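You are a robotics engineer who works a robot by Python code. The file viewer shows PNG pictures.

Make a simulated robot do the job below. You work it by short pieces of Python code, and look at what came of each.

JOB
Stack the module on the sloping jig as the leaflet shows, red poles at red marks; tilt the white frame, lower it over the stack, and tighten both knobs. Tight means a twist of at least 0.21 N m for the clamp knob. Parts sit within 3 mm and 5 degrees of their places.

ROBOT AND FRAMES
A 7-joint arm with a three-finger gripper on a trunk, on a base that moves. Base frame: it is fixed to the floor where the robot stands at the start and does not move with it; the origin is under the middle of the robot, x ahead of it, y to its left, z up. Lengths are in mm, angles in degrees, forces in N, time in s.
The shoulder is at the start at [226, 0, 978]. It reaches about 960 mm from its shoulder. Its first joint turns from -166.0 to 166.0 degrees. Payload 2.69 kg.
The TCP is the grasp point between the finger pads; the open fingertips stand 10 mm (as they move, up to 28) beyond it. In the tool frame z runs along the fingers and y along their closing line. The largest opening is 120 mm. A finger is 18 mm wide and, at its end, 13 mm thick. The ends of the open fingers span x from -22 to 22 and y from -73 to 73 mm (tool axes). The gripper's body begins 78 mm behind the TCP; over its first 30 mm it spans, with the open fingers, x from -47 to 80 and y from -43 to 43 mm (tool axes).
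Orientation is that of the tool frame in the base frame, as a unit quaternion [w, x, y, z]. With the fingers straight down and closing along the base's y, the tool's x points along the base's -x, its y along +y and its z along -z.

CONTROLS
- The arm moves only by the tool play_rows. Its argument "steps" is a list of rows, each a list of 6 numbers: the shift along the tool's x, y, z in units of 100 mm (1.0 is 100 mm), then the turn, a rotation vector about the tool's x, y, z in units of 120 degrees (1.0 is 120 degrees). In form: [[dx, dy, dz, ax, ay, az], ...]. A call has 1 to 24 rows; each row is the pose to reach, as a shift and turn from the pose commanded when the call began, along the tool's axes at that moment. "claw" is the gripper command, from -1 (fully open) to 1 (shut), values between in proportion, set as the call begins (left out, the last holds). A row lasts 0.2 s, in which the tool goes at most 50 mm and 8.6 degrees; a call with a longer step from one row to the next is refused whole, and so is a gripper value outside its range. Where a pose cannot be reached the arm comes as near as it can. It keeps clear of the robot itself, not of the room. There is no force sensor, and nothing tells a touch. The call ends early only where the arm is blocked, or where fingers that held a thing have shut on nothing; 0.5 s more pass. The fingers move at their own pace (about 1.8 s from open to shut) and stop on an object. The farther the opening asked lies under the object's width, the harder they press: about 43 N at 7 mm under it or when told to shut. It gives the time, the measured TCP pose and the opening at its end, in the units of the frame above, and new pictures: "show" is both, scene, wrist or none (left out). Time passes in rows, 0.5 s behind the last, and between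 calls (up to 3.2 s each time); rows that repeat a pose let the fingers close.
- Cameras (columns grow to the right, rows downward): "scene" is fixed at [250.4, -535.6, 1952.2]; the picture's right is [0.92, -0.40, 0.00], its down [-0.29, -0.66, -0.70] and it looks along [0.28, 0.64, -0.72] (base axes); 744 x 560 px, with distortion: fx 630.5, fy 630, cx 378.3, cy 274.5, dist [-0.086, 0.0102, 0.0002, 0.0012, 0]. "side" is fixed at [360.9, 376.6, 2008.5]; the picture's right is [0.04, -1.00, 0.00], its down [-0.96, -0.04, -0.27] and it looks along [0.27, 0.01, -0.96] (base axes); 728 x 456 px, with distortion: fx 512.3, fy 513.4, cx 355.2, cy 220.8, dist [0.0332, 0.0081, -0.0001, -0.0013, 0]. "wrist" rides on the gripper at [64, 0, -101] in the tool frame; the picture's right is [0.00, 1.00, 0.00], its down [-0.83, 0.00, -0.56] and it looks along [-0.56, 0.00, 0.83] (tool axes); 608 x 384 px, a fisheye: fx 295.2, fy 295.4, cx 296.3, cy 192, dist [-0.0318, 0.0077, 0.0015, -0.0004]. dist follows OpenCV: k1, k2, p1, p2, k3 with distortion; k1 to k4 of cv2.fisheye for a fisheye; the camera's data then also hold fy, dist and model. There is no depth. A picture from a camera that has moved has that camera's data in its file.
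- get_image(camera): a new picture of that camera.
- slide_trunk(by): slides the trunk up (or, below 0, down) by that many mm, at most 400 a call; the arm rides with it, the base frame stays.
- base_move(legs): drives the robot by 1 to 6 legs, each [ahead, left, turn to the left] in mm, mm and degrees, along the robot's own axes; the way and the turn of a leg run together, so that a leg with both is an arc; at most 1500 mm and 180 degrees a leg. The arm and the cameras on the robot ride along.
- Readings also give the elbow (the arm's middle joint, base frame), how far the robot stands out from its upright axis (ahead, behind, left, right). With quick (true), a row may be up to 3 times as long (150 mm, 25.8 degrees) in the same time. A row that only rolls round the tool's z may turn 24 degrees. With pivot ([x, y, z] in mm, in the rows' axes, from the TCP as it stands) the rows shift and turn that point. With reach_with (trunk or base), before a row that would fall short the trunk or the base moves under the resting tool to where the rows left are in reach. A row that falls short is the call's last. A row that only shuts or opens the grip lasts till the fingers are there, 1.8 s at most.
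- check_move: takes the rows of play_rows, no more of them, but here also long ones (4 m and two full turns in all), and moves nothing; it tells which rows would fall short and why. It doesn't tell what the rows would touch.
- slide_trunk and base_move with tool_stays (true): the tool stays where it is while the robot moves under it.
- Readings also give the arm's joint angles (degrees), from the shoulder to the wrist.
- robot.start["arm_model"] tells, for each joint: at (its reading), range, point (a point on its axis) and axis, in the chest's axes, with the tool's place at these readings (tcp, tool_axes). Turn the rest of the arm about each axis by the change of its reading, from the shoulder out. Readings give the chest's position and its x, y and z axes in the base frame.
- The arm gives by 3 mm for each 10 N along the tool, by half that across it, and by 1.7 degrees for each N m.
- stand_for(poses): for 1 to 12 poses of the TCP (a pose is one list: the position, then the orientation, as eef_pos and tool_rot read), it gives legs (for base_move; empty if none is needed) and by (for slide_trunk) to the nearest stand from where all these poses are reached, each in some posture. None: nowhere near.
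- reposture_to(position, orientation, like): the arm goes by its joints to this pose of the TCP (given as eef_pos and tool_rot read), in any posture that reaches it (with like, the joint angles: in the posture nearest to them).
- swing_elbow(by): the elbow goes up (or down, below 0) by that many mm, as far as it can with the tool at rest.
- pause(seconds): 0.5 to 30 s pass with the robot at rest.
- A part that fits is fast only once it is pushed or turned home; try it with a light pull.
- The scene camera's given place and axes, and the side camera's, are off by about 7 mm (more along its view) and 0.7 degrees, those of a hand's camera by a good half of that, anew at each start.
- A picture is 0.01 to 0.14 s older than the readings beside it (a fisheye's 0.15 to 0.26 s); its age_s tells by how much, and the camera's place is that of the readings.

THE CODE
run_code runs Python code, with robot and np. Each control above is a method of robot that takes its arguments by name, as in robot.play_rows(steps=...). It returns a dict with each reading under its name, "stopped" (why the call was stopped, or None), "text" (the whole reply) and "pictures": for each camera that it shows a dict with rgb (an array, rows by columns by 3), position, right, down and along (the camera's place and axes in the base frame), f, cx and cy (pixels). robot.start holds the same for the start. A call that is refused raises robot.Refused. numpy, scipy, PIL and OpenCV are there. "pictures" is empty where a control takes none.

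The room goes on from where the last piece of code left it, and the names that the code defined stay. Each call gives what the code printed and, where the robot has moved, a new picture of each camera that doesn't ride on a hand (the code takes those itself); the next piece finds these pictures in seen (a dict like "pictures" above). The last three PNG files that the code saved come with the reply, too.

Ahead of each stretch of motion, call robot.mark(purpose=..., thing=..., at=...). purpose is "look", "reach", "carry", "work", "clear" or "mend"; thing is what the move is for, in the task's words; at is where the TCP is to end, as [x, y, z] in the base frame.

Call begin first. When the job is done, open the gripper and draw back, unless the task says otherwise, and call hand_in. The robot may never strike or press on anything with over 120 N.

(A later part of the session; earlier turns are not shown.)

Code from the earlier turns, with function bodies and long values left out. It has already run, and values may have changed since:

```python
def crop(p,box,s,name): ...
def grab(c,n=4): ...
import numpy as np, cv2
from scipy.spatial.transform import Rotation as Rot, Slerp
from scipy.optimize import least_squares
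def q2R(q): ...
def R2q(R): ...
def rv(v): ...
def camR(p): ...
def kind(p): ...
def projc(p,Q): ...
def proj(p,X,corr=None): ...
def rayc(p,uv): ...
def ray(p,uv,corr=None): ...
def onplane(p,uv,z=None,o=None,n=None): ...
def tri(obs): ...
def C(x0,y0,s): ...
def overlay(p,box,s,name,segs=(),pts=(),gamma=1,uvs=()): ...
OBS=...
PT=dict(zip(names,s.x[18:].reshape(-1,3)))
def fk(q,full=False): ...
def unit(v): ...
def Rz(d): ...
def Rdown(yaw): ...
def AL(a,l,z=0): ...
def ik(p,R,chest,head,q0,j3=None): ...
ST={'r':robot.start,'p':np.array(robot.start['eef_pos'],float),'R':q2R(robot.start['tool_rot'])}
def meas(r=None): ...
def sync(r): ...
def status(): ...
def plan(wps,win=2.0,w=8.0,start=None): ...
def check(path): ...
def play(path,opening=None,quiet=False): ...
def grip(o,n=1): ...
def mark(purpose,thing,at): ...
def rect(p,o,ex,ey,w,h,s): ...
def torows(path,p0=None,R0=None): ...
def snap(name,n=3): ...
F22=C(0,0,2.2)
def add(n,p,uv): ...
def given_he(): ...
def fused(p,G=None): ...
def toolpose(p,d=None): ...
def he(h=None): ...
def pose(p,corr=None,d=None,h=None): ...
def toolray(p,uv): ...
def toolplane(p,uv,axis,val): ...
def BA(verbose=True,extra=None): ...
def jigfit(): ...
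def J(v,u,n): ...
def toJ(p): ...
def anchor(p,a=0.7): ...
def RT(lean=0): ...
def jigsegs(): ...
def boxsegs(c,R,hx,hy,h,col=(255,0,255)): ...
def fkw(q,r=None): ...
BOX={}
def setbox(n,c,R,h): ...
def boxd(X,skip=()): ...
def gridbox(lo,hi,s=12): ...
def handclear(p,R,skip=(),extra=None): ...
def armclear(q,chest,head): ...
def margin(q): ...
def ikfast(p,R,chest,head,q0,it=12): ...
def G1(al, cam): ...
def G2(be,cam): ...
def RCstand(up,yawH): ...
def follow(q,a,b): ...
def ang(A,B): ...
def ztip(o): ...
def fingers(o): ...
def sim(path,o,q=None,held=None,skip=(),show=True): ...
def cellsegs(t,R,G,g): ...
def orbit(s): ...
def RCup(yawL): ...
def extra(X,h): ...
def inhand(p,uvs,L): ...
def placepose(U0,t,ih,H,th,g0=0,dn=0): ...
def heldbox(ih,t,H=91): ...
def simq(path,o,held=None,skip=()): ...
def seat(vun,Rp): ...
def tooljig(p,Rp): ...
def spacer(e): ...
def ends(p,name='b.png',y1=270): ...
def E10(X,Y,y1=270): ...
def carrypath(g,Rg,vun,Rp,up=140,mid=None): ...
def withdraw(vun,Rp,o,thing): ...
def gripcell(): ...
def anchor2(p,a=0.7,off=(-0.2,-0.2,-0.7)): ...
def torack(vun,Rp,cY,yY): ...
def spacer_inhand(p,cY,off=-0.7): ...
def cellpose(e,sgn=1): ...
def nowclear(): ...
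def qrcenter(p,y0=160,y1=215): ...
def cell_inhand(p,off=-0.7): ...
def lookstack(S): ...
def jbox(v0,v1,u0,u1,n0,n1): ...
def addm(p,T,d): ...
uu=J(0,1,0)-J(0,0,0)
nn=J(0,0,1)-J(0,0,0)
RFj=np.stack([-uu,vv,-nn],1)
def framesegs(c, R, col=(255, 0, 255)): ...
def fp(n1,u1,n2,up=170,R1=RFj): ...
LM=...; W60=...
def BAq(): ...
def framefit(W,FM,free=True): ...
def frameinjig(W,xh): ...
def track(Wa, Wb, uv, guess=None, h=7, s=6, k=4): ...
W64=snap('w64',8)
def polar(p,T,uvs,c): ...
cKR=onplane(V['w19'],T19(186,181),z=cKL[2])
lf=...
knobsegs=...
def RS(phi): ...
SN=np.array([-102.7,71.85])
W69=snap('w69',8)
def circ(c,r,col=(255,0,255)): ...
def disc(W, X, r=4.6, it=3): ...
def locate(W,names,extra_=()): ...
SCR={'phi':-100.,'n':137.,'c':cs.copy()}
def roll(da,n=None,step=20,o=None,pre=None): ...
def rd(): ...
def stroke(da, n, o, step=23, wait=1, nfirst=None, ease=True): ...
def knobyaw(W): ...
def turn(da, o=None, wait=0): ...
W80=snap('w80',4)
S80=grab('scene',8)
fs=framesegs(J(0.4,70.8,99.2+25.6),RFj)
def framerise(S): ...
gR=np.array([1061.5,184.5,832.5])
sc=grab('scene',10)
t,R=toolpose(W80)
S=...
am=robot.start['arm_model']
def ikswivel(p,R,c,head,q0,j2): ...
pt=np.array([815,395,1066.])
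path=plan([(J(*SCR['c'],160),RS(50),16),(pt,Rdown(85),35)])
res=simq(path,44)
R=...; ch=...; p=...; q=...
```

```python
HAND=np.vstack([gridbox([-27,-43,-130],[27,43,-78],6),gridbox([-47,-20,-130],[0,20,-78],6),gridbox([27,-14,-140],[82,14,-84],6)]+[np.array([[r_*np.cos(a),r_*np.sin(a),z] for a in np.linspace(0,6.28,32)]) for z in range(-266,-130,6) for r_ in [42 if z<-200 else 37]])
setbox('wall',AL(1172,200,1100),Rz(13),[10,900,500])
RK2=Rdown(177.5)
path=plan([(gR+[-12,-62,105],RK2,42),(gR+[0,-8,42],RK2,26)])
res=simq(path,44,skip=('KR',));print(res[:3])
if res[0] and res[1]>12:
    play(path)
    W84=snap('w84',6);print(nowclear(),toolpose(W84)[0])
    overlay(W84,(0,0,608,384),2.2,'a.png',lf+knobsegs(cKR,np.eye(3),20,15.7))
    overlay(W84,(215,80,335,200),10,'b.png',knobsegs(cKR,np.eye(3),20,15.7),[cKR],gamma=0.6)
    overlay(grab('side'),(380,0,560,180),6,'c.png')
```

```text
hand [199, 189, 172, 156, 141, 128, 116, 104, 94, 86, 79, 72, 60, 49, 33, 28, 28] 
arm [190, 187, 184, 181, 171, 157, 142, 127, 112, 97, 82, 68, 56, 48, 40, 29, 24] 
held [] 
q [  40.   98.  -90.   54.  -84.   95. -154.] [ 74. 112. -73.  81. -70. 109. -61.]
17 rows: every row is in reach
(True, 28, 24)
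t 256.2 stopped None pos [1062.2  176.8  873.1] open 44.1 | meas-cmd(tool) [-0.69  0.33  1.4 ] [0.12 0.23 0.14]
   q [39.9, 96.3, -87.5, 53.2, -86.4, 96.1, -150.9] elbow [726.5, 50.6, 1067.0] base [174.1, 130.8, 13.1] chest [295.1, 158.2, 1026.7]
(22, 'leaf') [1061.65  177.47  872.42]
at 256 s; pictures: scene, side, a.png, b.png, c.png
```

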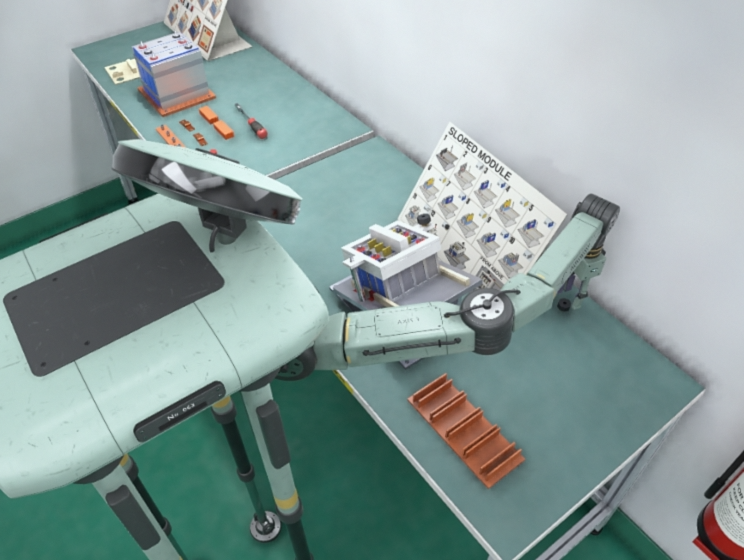

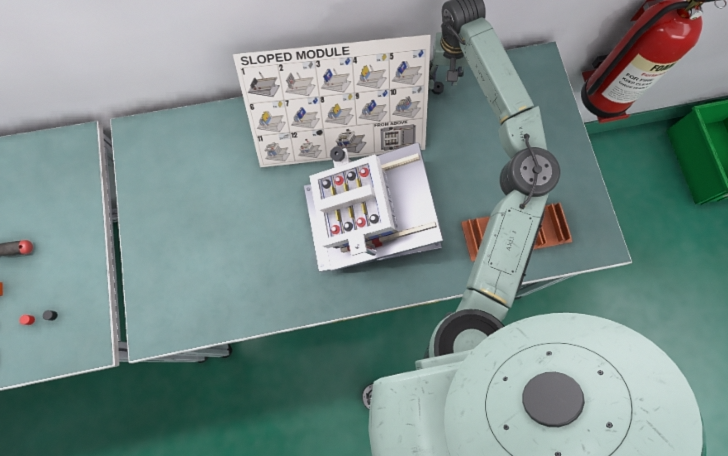

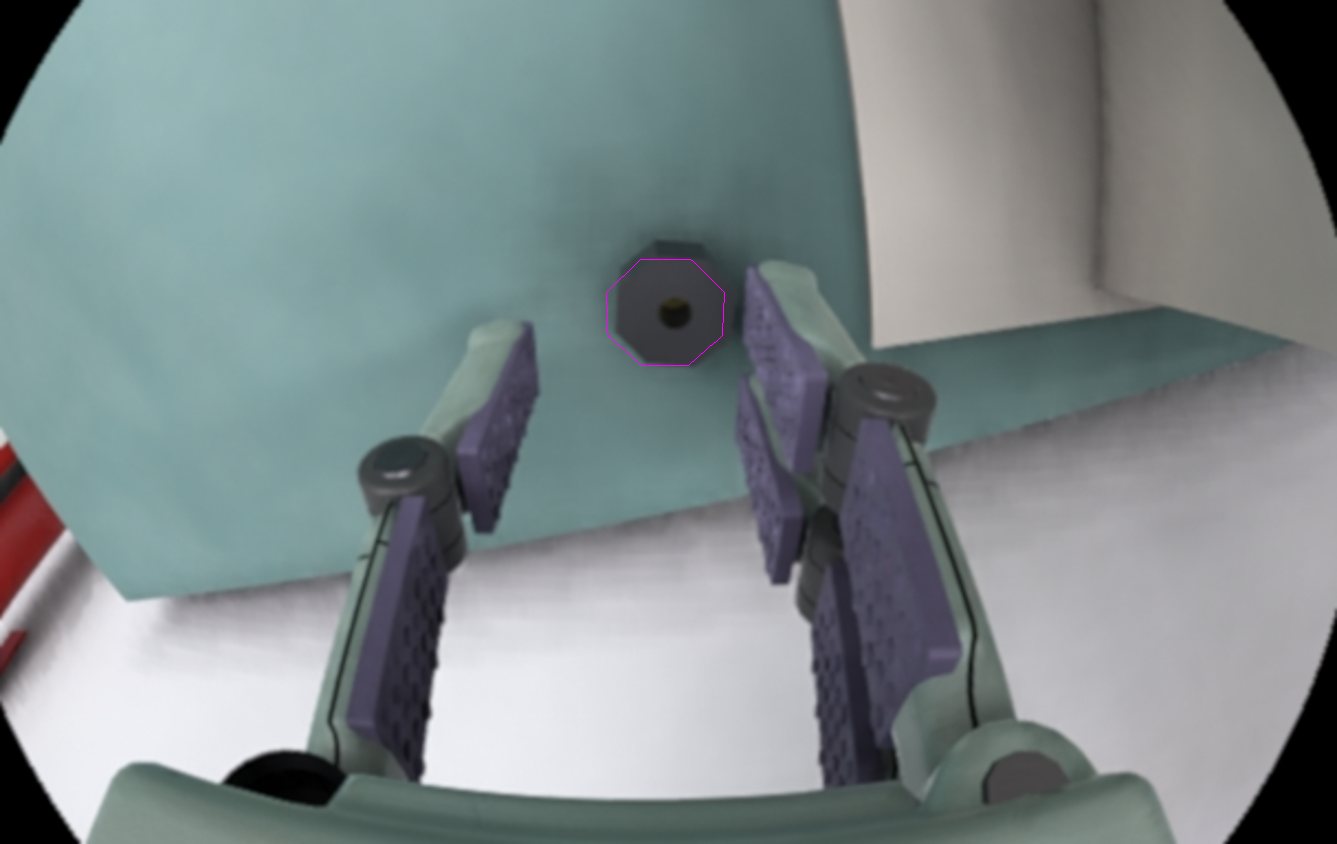

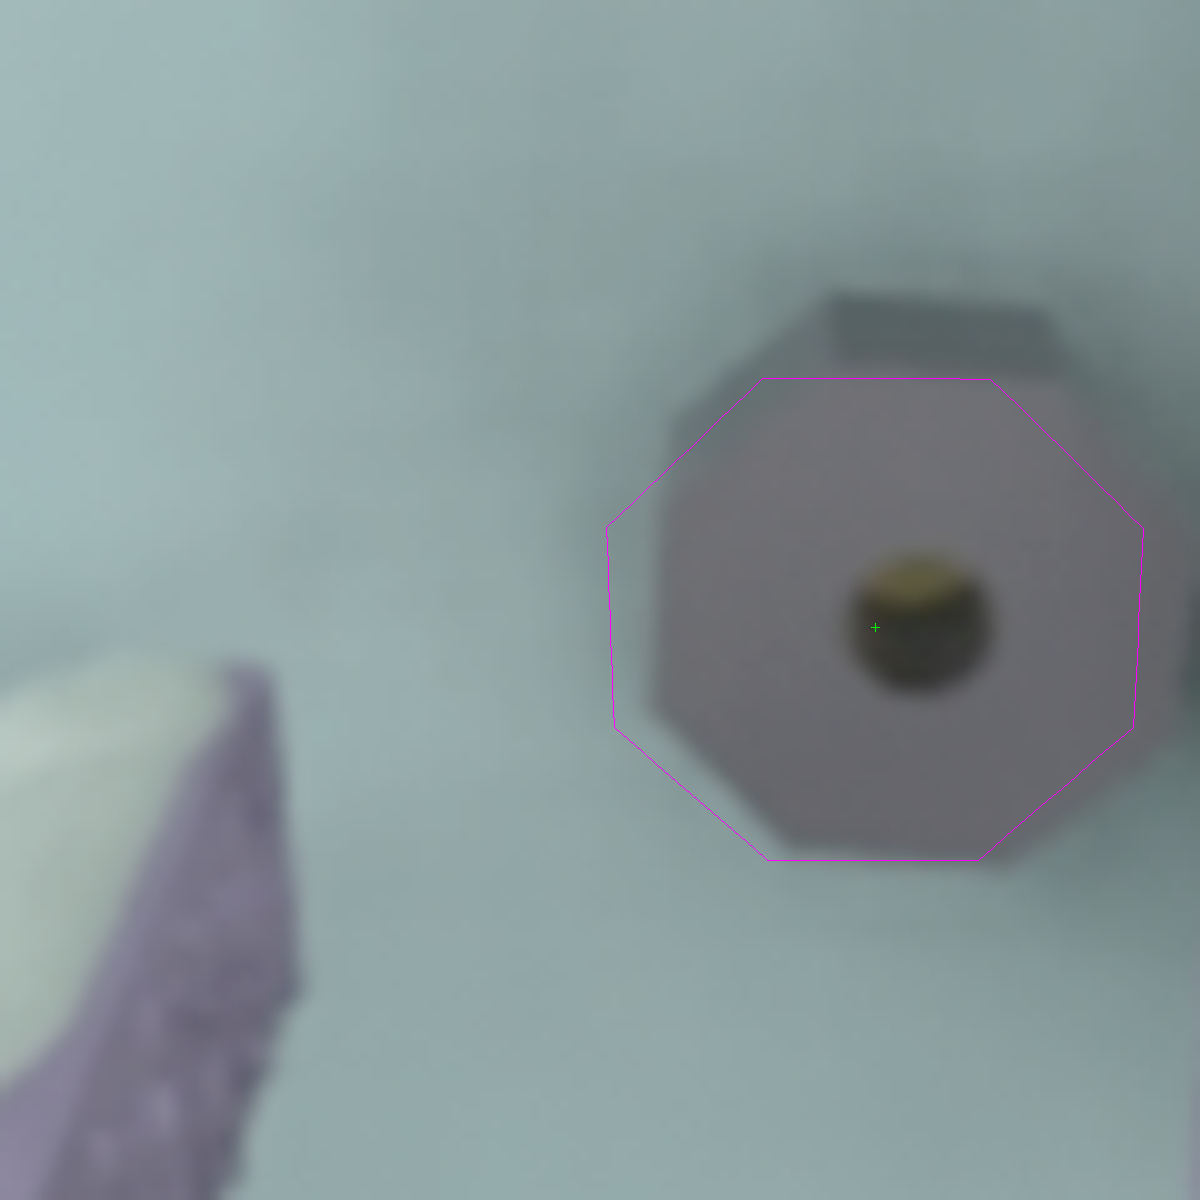

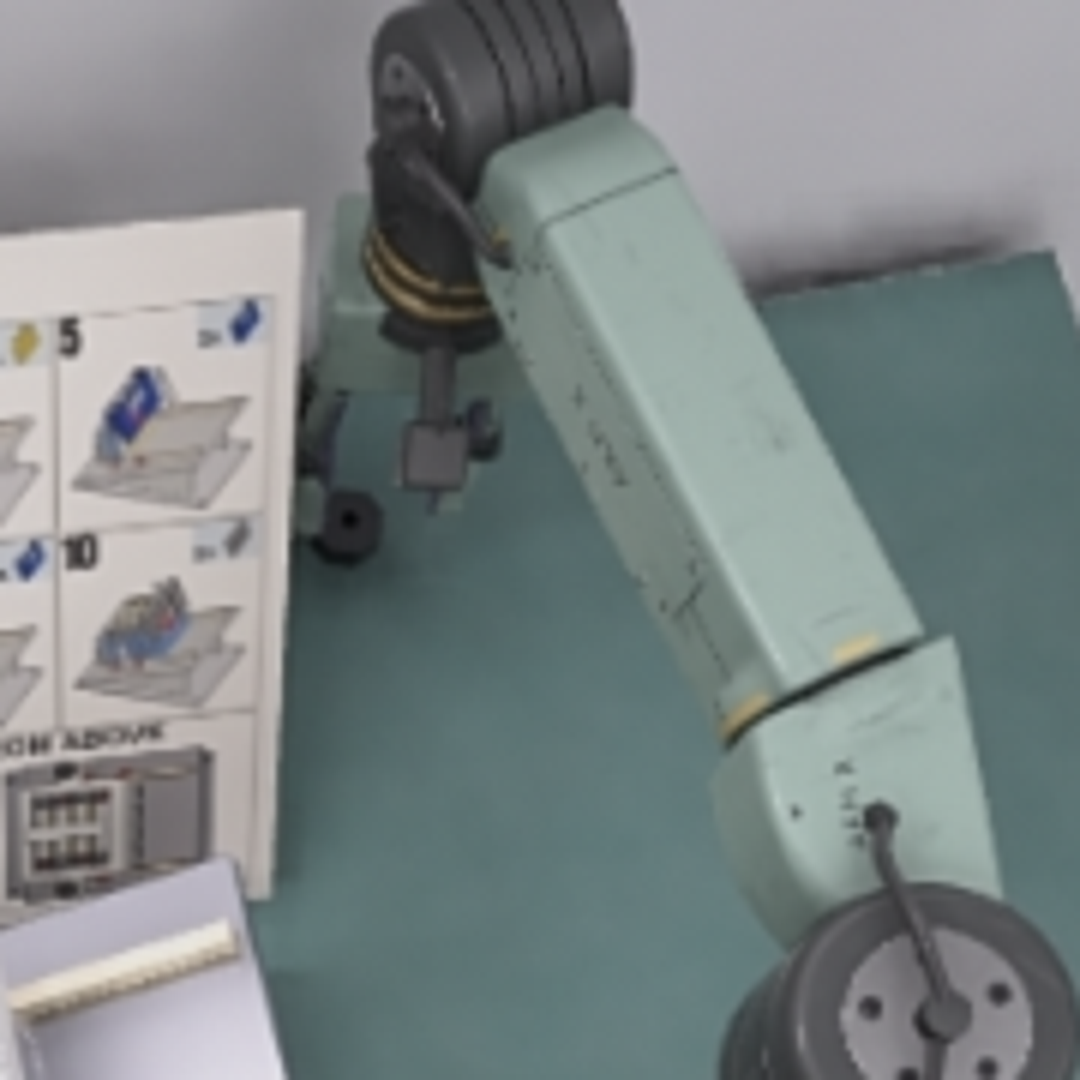

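```python
K3=C(215,80,10)
t,R=toolpose(W84);ck=onplane(W84,K3(920,623),z=821.4);print(ck,R.T@(ck-t))
polar(W84,K3,[(836,362),(1062,380),(1008,868),(790,850),(650,708),(662,508)],ck)
a_,b_=[onplane(W84,K3(*uv),z=806.5) for uv in ((830,291),(1045,308))];print(np.degrees(np.arctan2(*(b_-a_)[1::-1]))+90)
RK2=Rdown(173.2)
ST['p']=t.copy();gR=np.array([ck[0]-0.8,ck[1]-0.3,832.3])
path=plan([(gR+[0,0,22],RK2,12),(gR,RK2,10)],win=1.5)
res=simq(path,44,skip=('KR','table'));print(res[:3])
if res[0] and res[1]>8:
    play(path)
    W85=snap('w85',6);print(nowclear(),toolpose(W85)[0],gR);t,R=toolpose(W85)
    overlay(W85,(230,120,350,240),10,'b.png',knobsegs(t+R@[0,0,11],R,22.5,15.7),[t+R@[0,0,11]],gamma=0.6)
    overlay(grab('side'),(380,0,560,180),6,'c.png',lf)
```

```text
[1061.21  186.01  821.4 ] [ 0.59  8.67 50.99]
[15.9 16.  16.2 15.9 15.8 15.6] [-166.  150.   17.  -30.  -74. -119.] [14. 15. 17. 15. 16. 16.]
173.07985043594678
hand [23, 17, 15, 15, 14, 14] 
arm [19, 12, 6, 3, 1, 1] 
held [] 
q [  40.   94.  -91.   54.  -86.   92. -150.] [  40.   96.  -88.   56.  -86.   95. -145.]
6 rows: every row is in reach
(True, 14, 1)
t 257.8 stopped None pos [1060.5  183.8  834.5] open 44.1 | meas-cmd(tool) [-0.32 -1.89 -2.2 ] [ 0.02  0.34 -0.03]
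   q [40.2, 93.4, -89.0, 55.4, -87.7, 93.0, -145.0] elbow [727.2, 43.3, 1049.8] base [174.1, 130.8, 13.1] chest [295.2, 158.2, 1026.7]
(2, 'leaf') [1060.42  185.16  833.47] [1060.41  185.71  832.3 ]
at 258 s; pictures: scene, side, b.png, c.png
```

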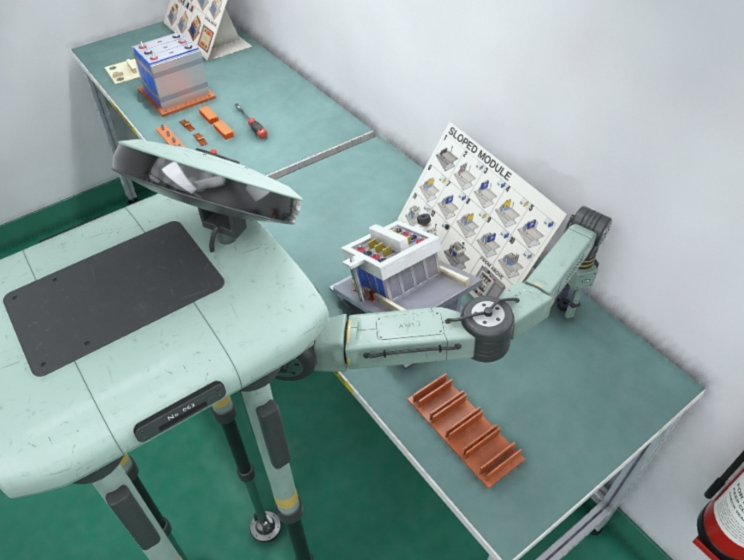

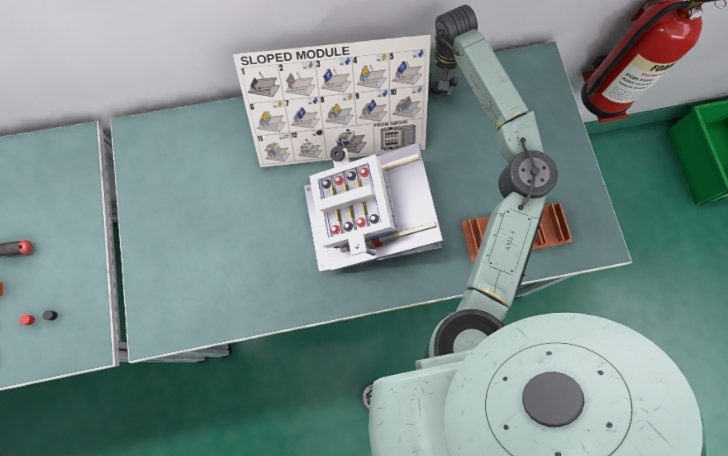

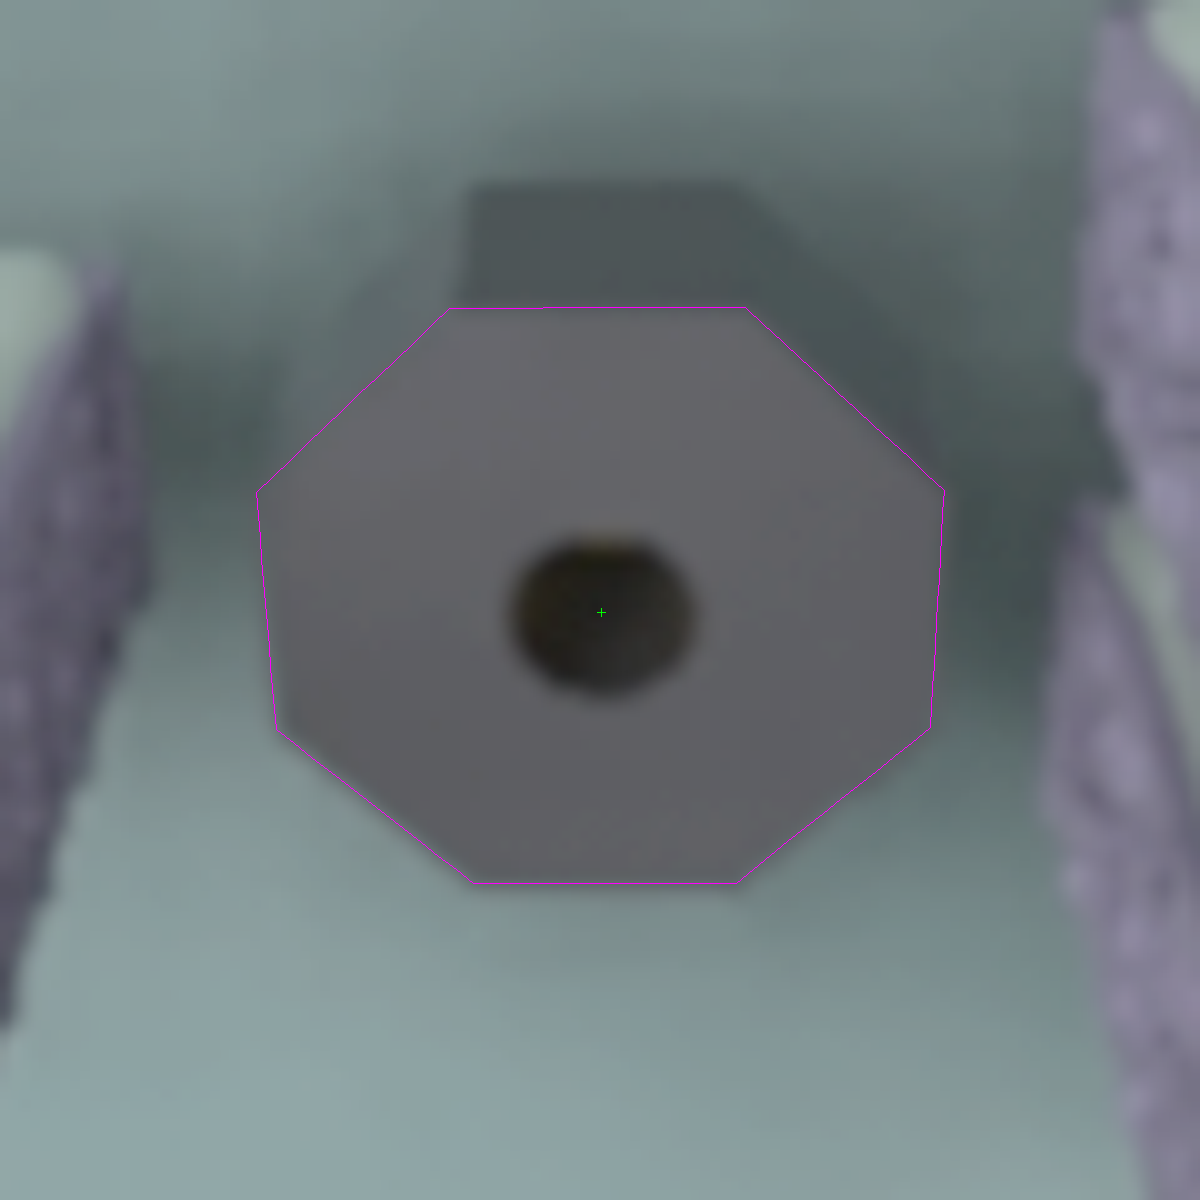

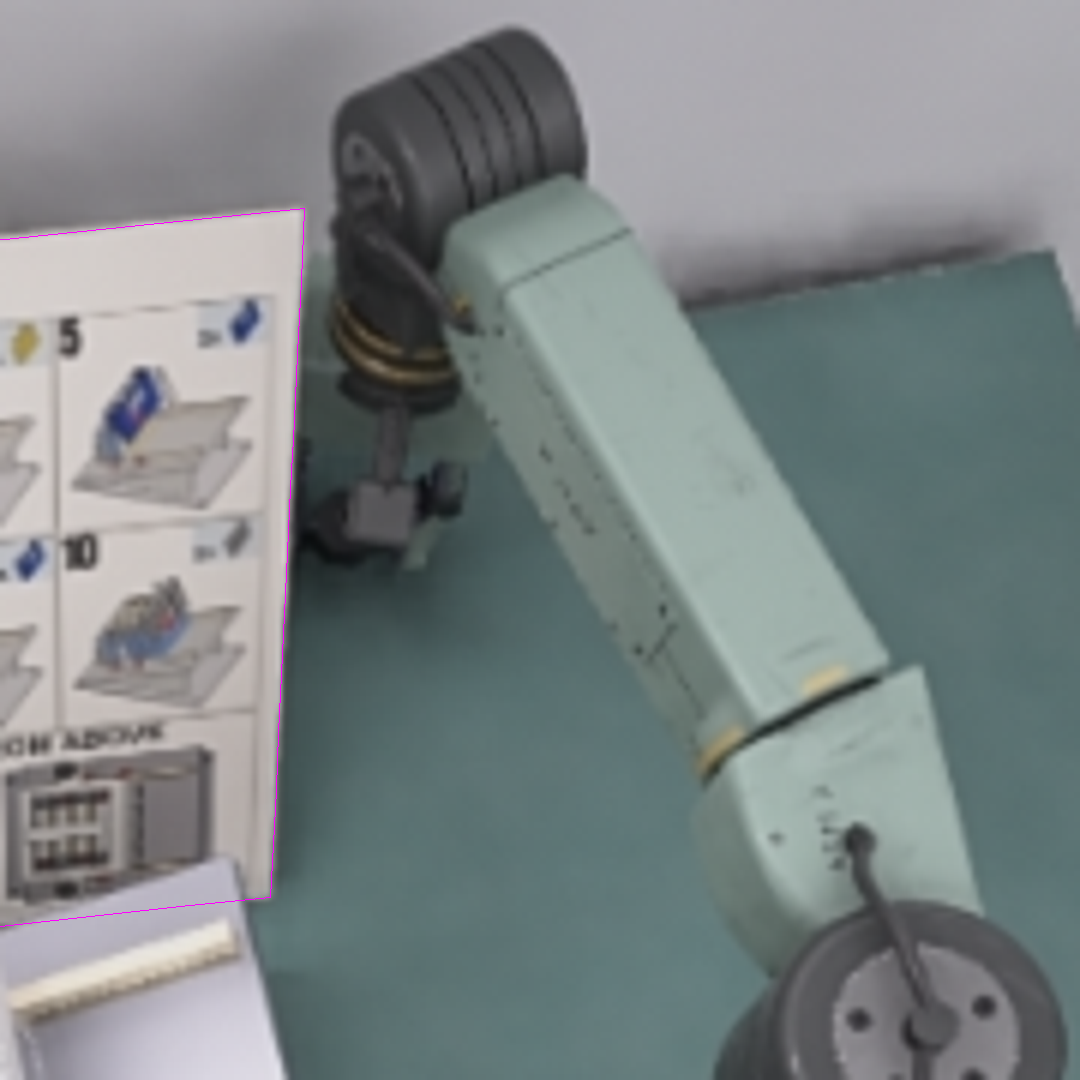

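```python
grip(28);grip(20)
W86=snap('w86',6);t,R=toolpose(W86)
overlay(W86,(230,120,350,240),10,'b.png',knobsegs(t+R@[0,0,11],R,22.5,15.7),[t+R@[0,0,11]],gamma=0.6)
BOX.pop('KR',None);g=ST['p'].copy()
for ph in (-170,-178):
    path=plan([(g+[-2,-8,22],RK2,16),(np.array([1015,120,915.]),Rdown(180),40),(J(-60,260,165),Rdown(240),48),(J(SN[0],95,172),RS(ph),42),(J(*SN,167),RS(ph),18),(J(*SN,155),RS(ph),10)])
    res=simq(path,30,gridbox([-15,-15,11],[15,15,33],8));print(res[:3])
```

```text
t 258.5 stopped None pos [1060.5  183.8  834.4] open 29.5 | meas-cmd(tool) [-0.32 -1.89 -2.1 ] [ 0.02  0.34 -0.03]
   q [40.2, 93.4, -89.0, 55.4, -87.7, 93.0, -145.0] elbow [727.2, 43.3, 1049.8] base [174.1, 130.8, 13.1] chest [295.2, 158.2, 1026.7]
t 259.3 stopped None pos [1060.5  183.8  834.4] open 29.5 | meas-cmd(tool) [-0.32 -1.89 -2.1 ] [ 0.02  0.34 -0.03]
   q [40.2, 93.4, -89.0, 55.4, -87.7, 93.0, -145.0] elbow [727.2, 43.3, 1049.8] base [174.1, 130.8, 13.1] chest [295.2, 158.2, 1026.7]
hand [8, 19, 30, 47, 59, 54, 46, 68, 56, 54, 79, 87, 80, 69, 49, 38, 31, 30, 27, 22, 16, 14] 
arm [3, 9, 28, 54, 69, 80, 101, 132, 169, 182, 184, 185, 185, 183, 176, 165, 159, 153, 149, 144, 140, 139] 
held [3, 14, 34, 59, 83, 76, 59, 74, 63, 57, 77, 98, 87, 72, 49, 32, 27, 27, 22, 16, 10, 7] 
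q [  24.   94.  -89.   56.  -87.   93. -159.] [  70.  117.  -48.  124.  -47.  115. -145.]
22 rows: every row is in reach
(True, 8, 3)
hand [8, 19, 30, 46, 59, 54, 46, 66, 56, 53, 77, 88, 81, 73, 55, 41, 34, 31, 29, 28, 22, 17, 14] 
arm [3, 9, 28, 54, 69, 80, 100, 130, 167, 182, 184, 185, 185, 183, 177, 170, 162, 156, 152, 148, 143, 140, 139] 
held [3, 14, 34, 58, 82, 77, 59, 73, 63, 57, 76, 98, 89, 76, 57, 39, 28, 27, 26, 22, 16, 10, 7] 
q [  24.   94.  -89.   56.  -87.   93. -163.] [  70.  117.  -48.  123.  -47.  115. -145.]
23 rows: every row is in reach
(True, 8, 3)
at 259 s; pictures: scene, side, b.png
```

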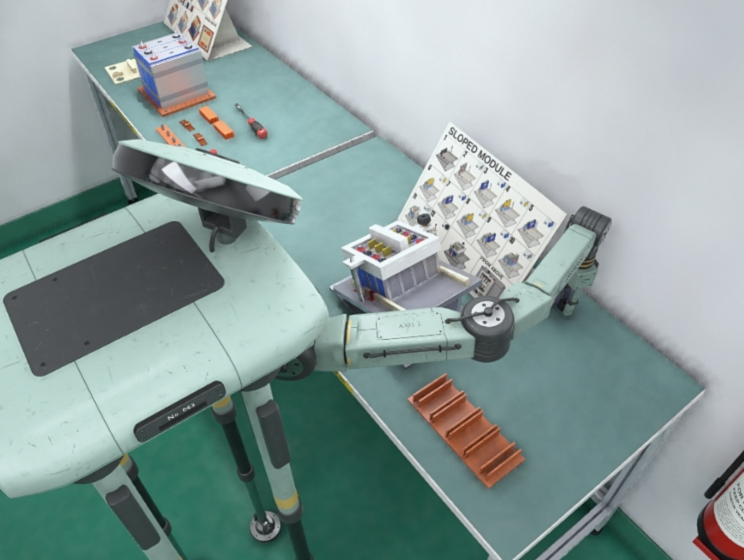

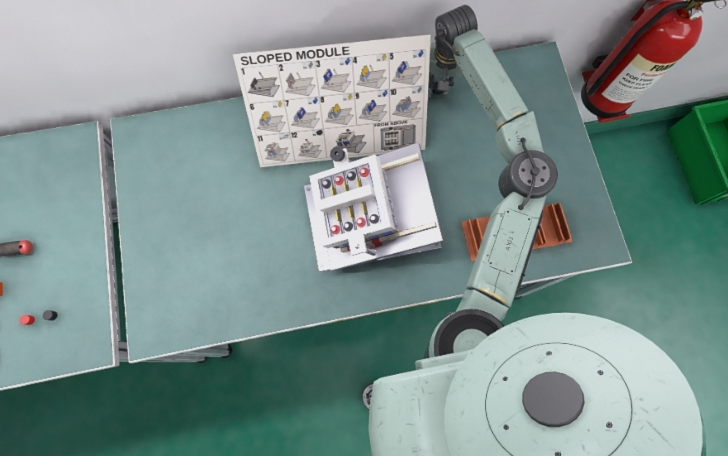

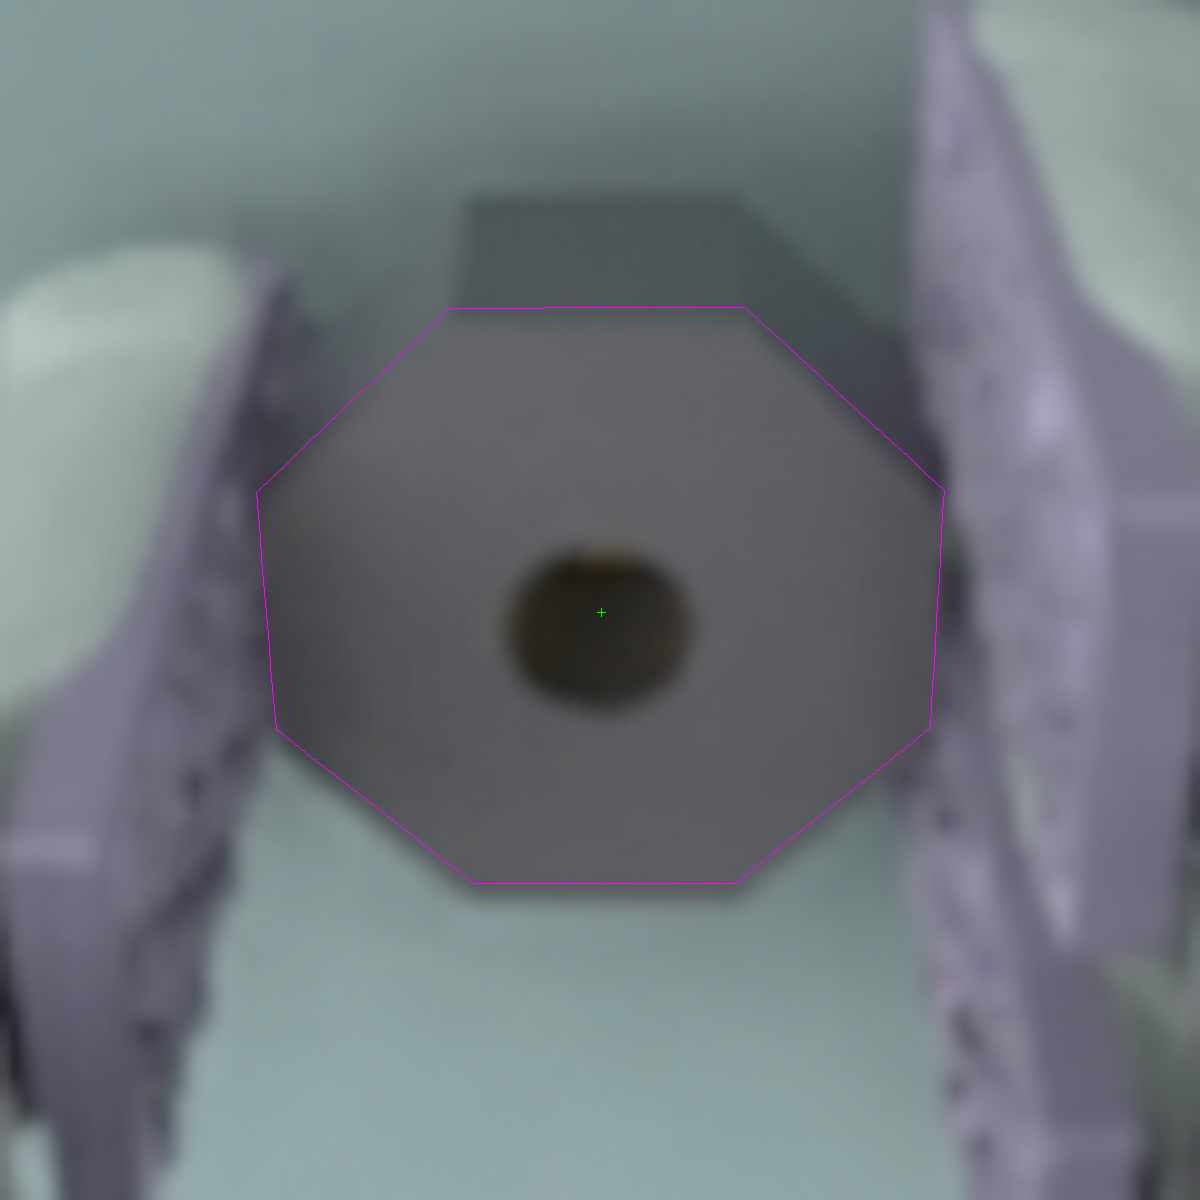

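```python
PH=-178
mark('carry','clamp knob',J(*SN,140))
play(path)
W87=snap('w87',8);tooljig(W87,RS(PH));print(nowclear())
NEAR=['pn1','pn2','pn3']
locate(W87,NEAR)
overlay(W87,(0,0,608,384),2.2,'a.png',fs+circ(J(*SN,102),4),[PT[k] for k in LM])
t,R=toolpose(W87)
overlay(W87,(110,20,400,250),4.5,'b.png',knobsegs(t+R@[0,0,11],R,22.5,15.7),[PT[k] for k in LM],gamma=0.8)
overlay(grab('scene',8),(305,190,405,290),10,'c.png')
print(robot.check_move(steps=[[0,0,0.18,0,0,a/120] for a in range(15,331,15)])['text'])
```

```text
t 264.2 stopped None pos [ 593.   398.4 1017.9] open 29.5 | meas-cmd(tool) [-0.74  0.21  0.04] [-0.06 -0.09 -0.01]
   q [24.5, 115.7, -67.4, 122.3, -51.0, 113.8, -162.7] elbow [708.3, 148.1, 1198.5] base [174.1, 130.8, 13.1] chest [295.2, 158.2, 1026.9]
tool in jig [-103.36   71.02  155.26] [-0.02 -0.06  0.01] fk [-102.55   70.18  152.96] [-0.06 -0.07  0.1 ]
(140, 'postn')
skip pn1 3.952963082348036 0.35584855050730213
located [-103.1    71.16  156.13] foot [-103.11   71.12  123.43] cmd [-102.7    71.85  155.  ] res [-0.2  0.3  0.2 -0.3]
every row is in reach
at 264 s; pictures: scene, side, a.png, b.png, c.png
```

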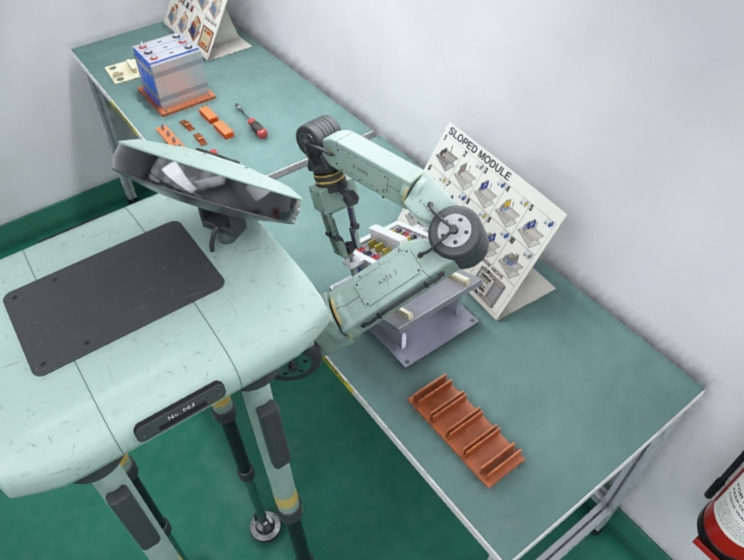

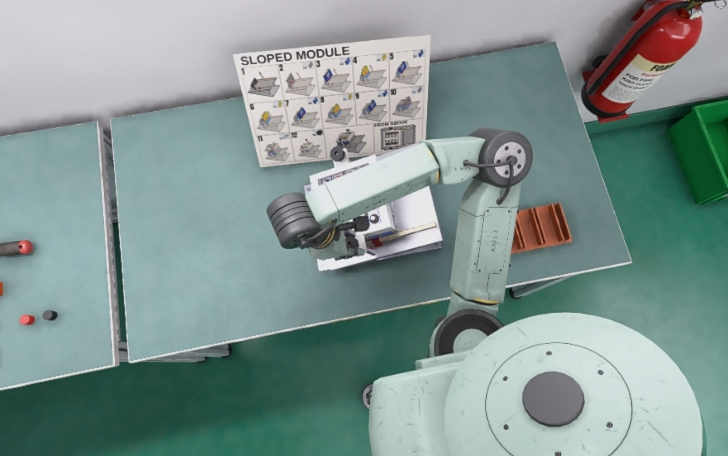

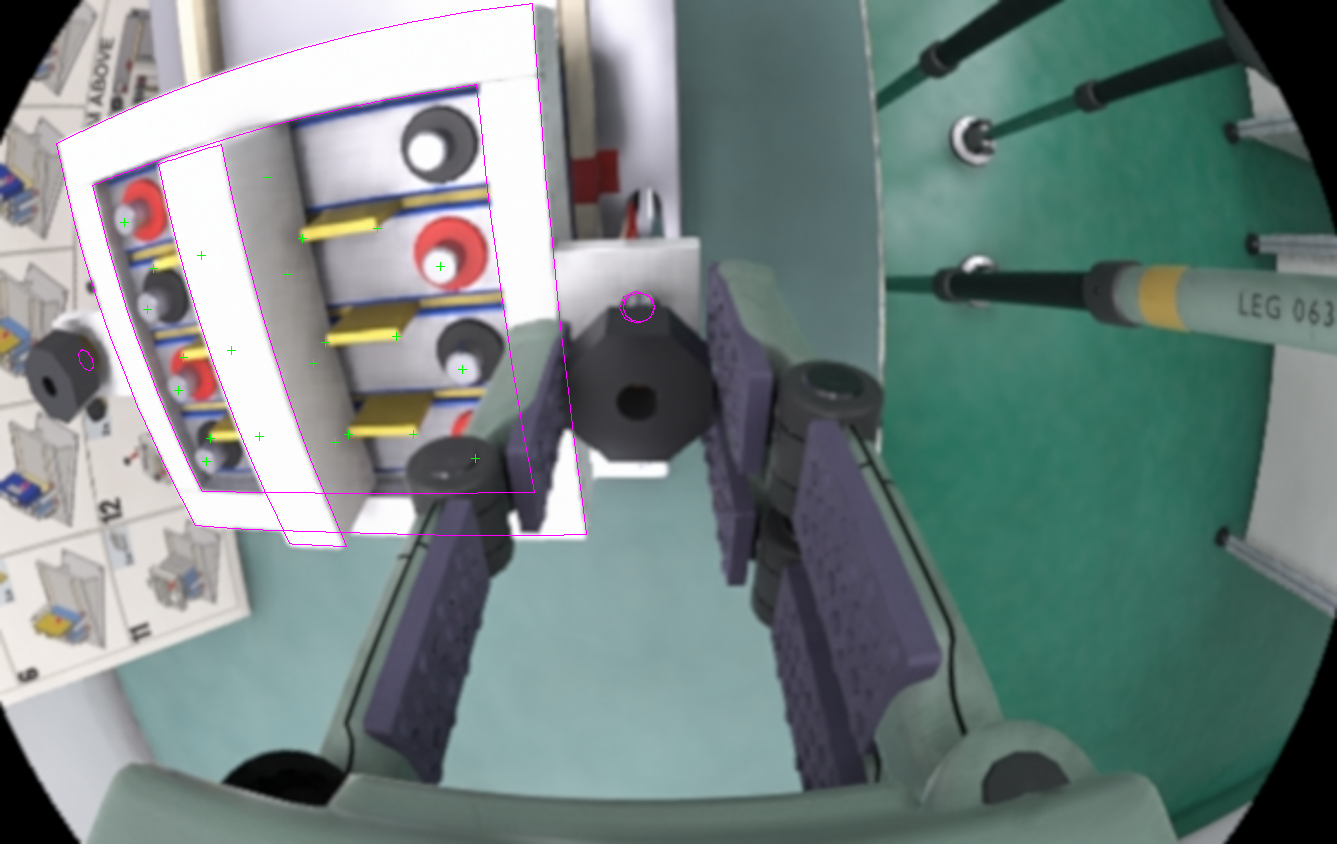

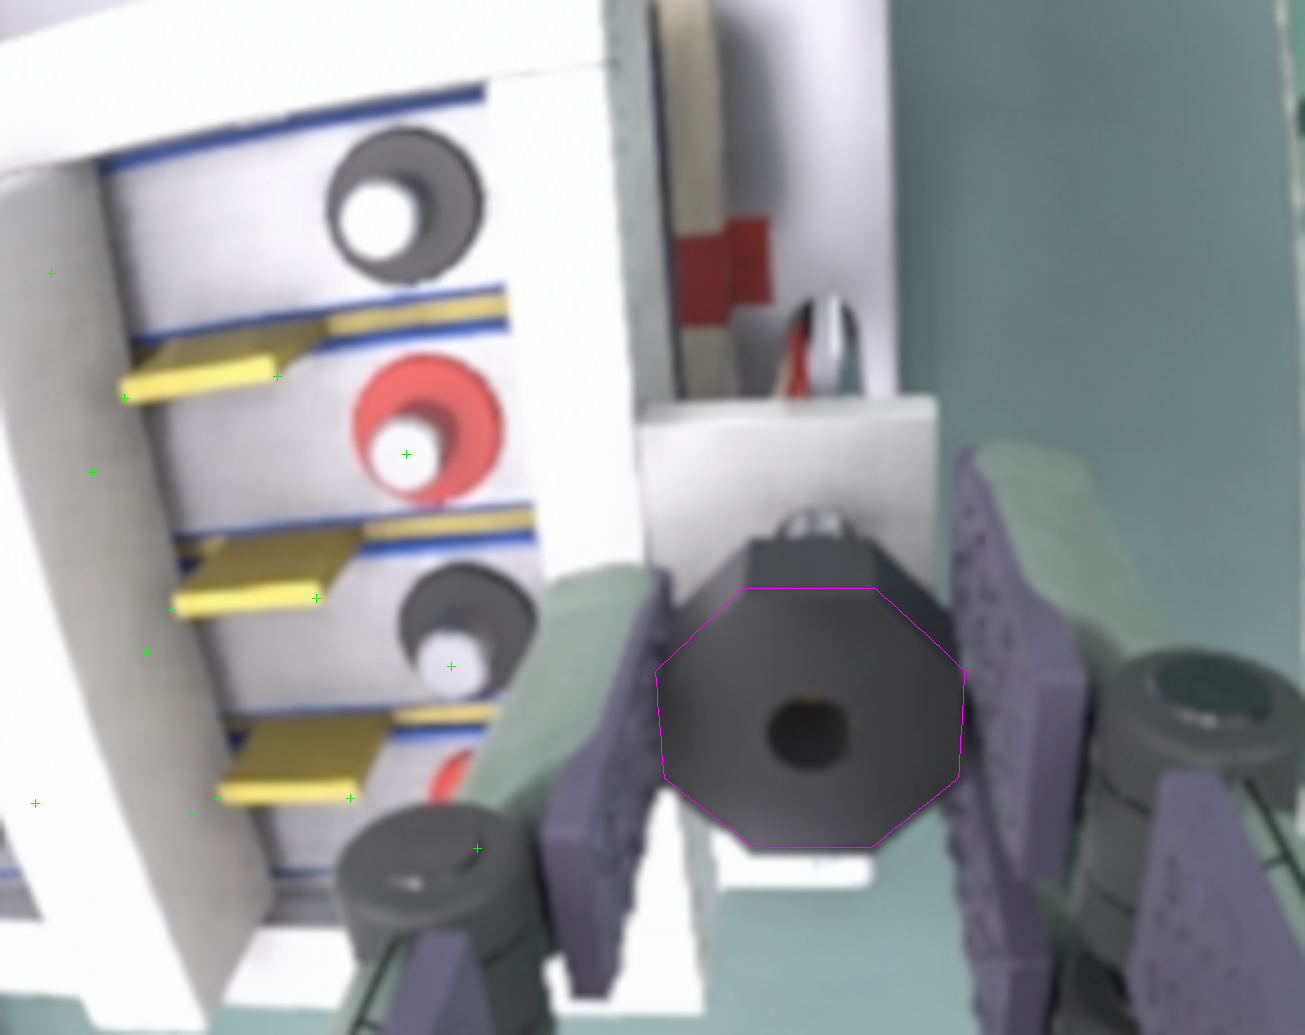

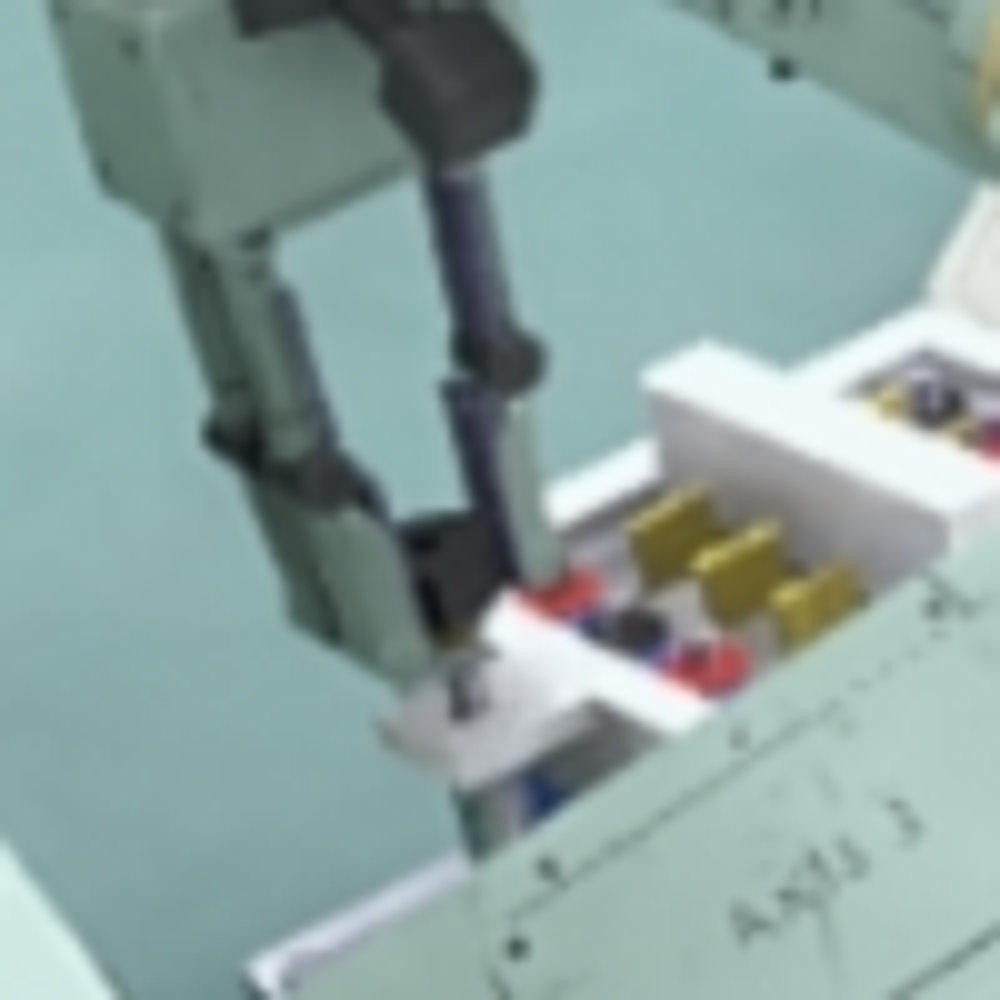

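```python
H_=C(110,20,4.5)
addm(W87,H_,{'pn3':(405,454),'pn2':(451,665),'t3c':(121,392),'t3d':(277,366),'t2c':(174,606),'t2d':(324,592),'t1c':(219,794),'t1d':(357,791)})
addm(W87,F22,{'pf4':(126,220),'pf3':(147,306),'pf2':(178,388),'pf1':(207,460)})
W87.pop('d',None);BAq();tooljig(W87,RS(PH));t,R=toolpose(W87)
PT['pn4']=onplane(W87,H_(378,219),o=J(0,0,101.8),n=nn);print(toJ(PT['pn4']))
kh=toolplane(W87,H_(808,734),2,11.8);print('in hand',kh)
print('knob foot',toJ(t+R@[kh[0],kh[1],33.3]),'stud',toJ(PT['postn_tip']),'cmd',toJ(ST['p']))
print('stud front',toJ(onplane(W87,H_(816,512),o=J(0,75.85,0),n=uu)),'post base',toJ(onplane(W87,H_(824,296),o=J(0,0,0),n=nn)))
```

```text
tool in jig [-102.68   70.59  155.96] [ 0.02 -0.08 -0.03] fk [-102.55   70.18  152.96] [-0.06 -0.07  0.1 ]
[-53.05 116.15 101.8 ]
in hand [-1.62 -0.26 11.8 ]
knob foot [-102.36   68.94  122.67] stud [-102.86   71.8   112.97] cmd [-102.7    71.85  155.  ]
stud front [-102.98   75.85  104.47] post base [-103.36   78.85    0.  ]
at 264 s; pictures: none, as the robot has not moved
```

```python
NEAR=['pn2','pn3','pn4']
cs=np.array([-103.2,74.8])
play([(J(*cs,n),RS(PH)) for n in (153,150,147)])
W88=snap('w88',8);tooljig(W88,RS(PH));locate(W88,NEAR);t,R=toolpose(W88);print('knob foot',toJ(t+R@[-1.4,-0.2,33.1]))
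overlay(W88,(110,20,400,250),4.5,'b.png',[],[PT[k] for k in LM],gamma=0.8)
```

```text
t 265.1 stopped None pos [ 593.8  393.6 1014.4] open 29.5 | meas-cmd(tool) [-0.42  0.   -2.95] [-0.06 -0.09 -0.01]
   q [25.4, 115.0, -67.3, 123.6, -51.5, 113.6, -162.7] elbow [714.2, 140.8, 1193.8] base [174.1, 130.8, 13.1] chest [295.2, 158.2, 1026.9]
tool in jig [-103.55   74.26  149.48] [-0.   -0.1   0.03] fk [-103.01   73.48  145.96] [ 0.08 -0.09 -0.04]
located [-103.1    73.52  149.64] foot [-103.1    73.47  116.94] cmd [-103.2   74.8  147. ] res [ 0.1  0.   0.  -0.1 -0.1  0.1]
knob foot [-102.85   72.08  116.54]
at 265 s; pictures: scene, side, b.png
```

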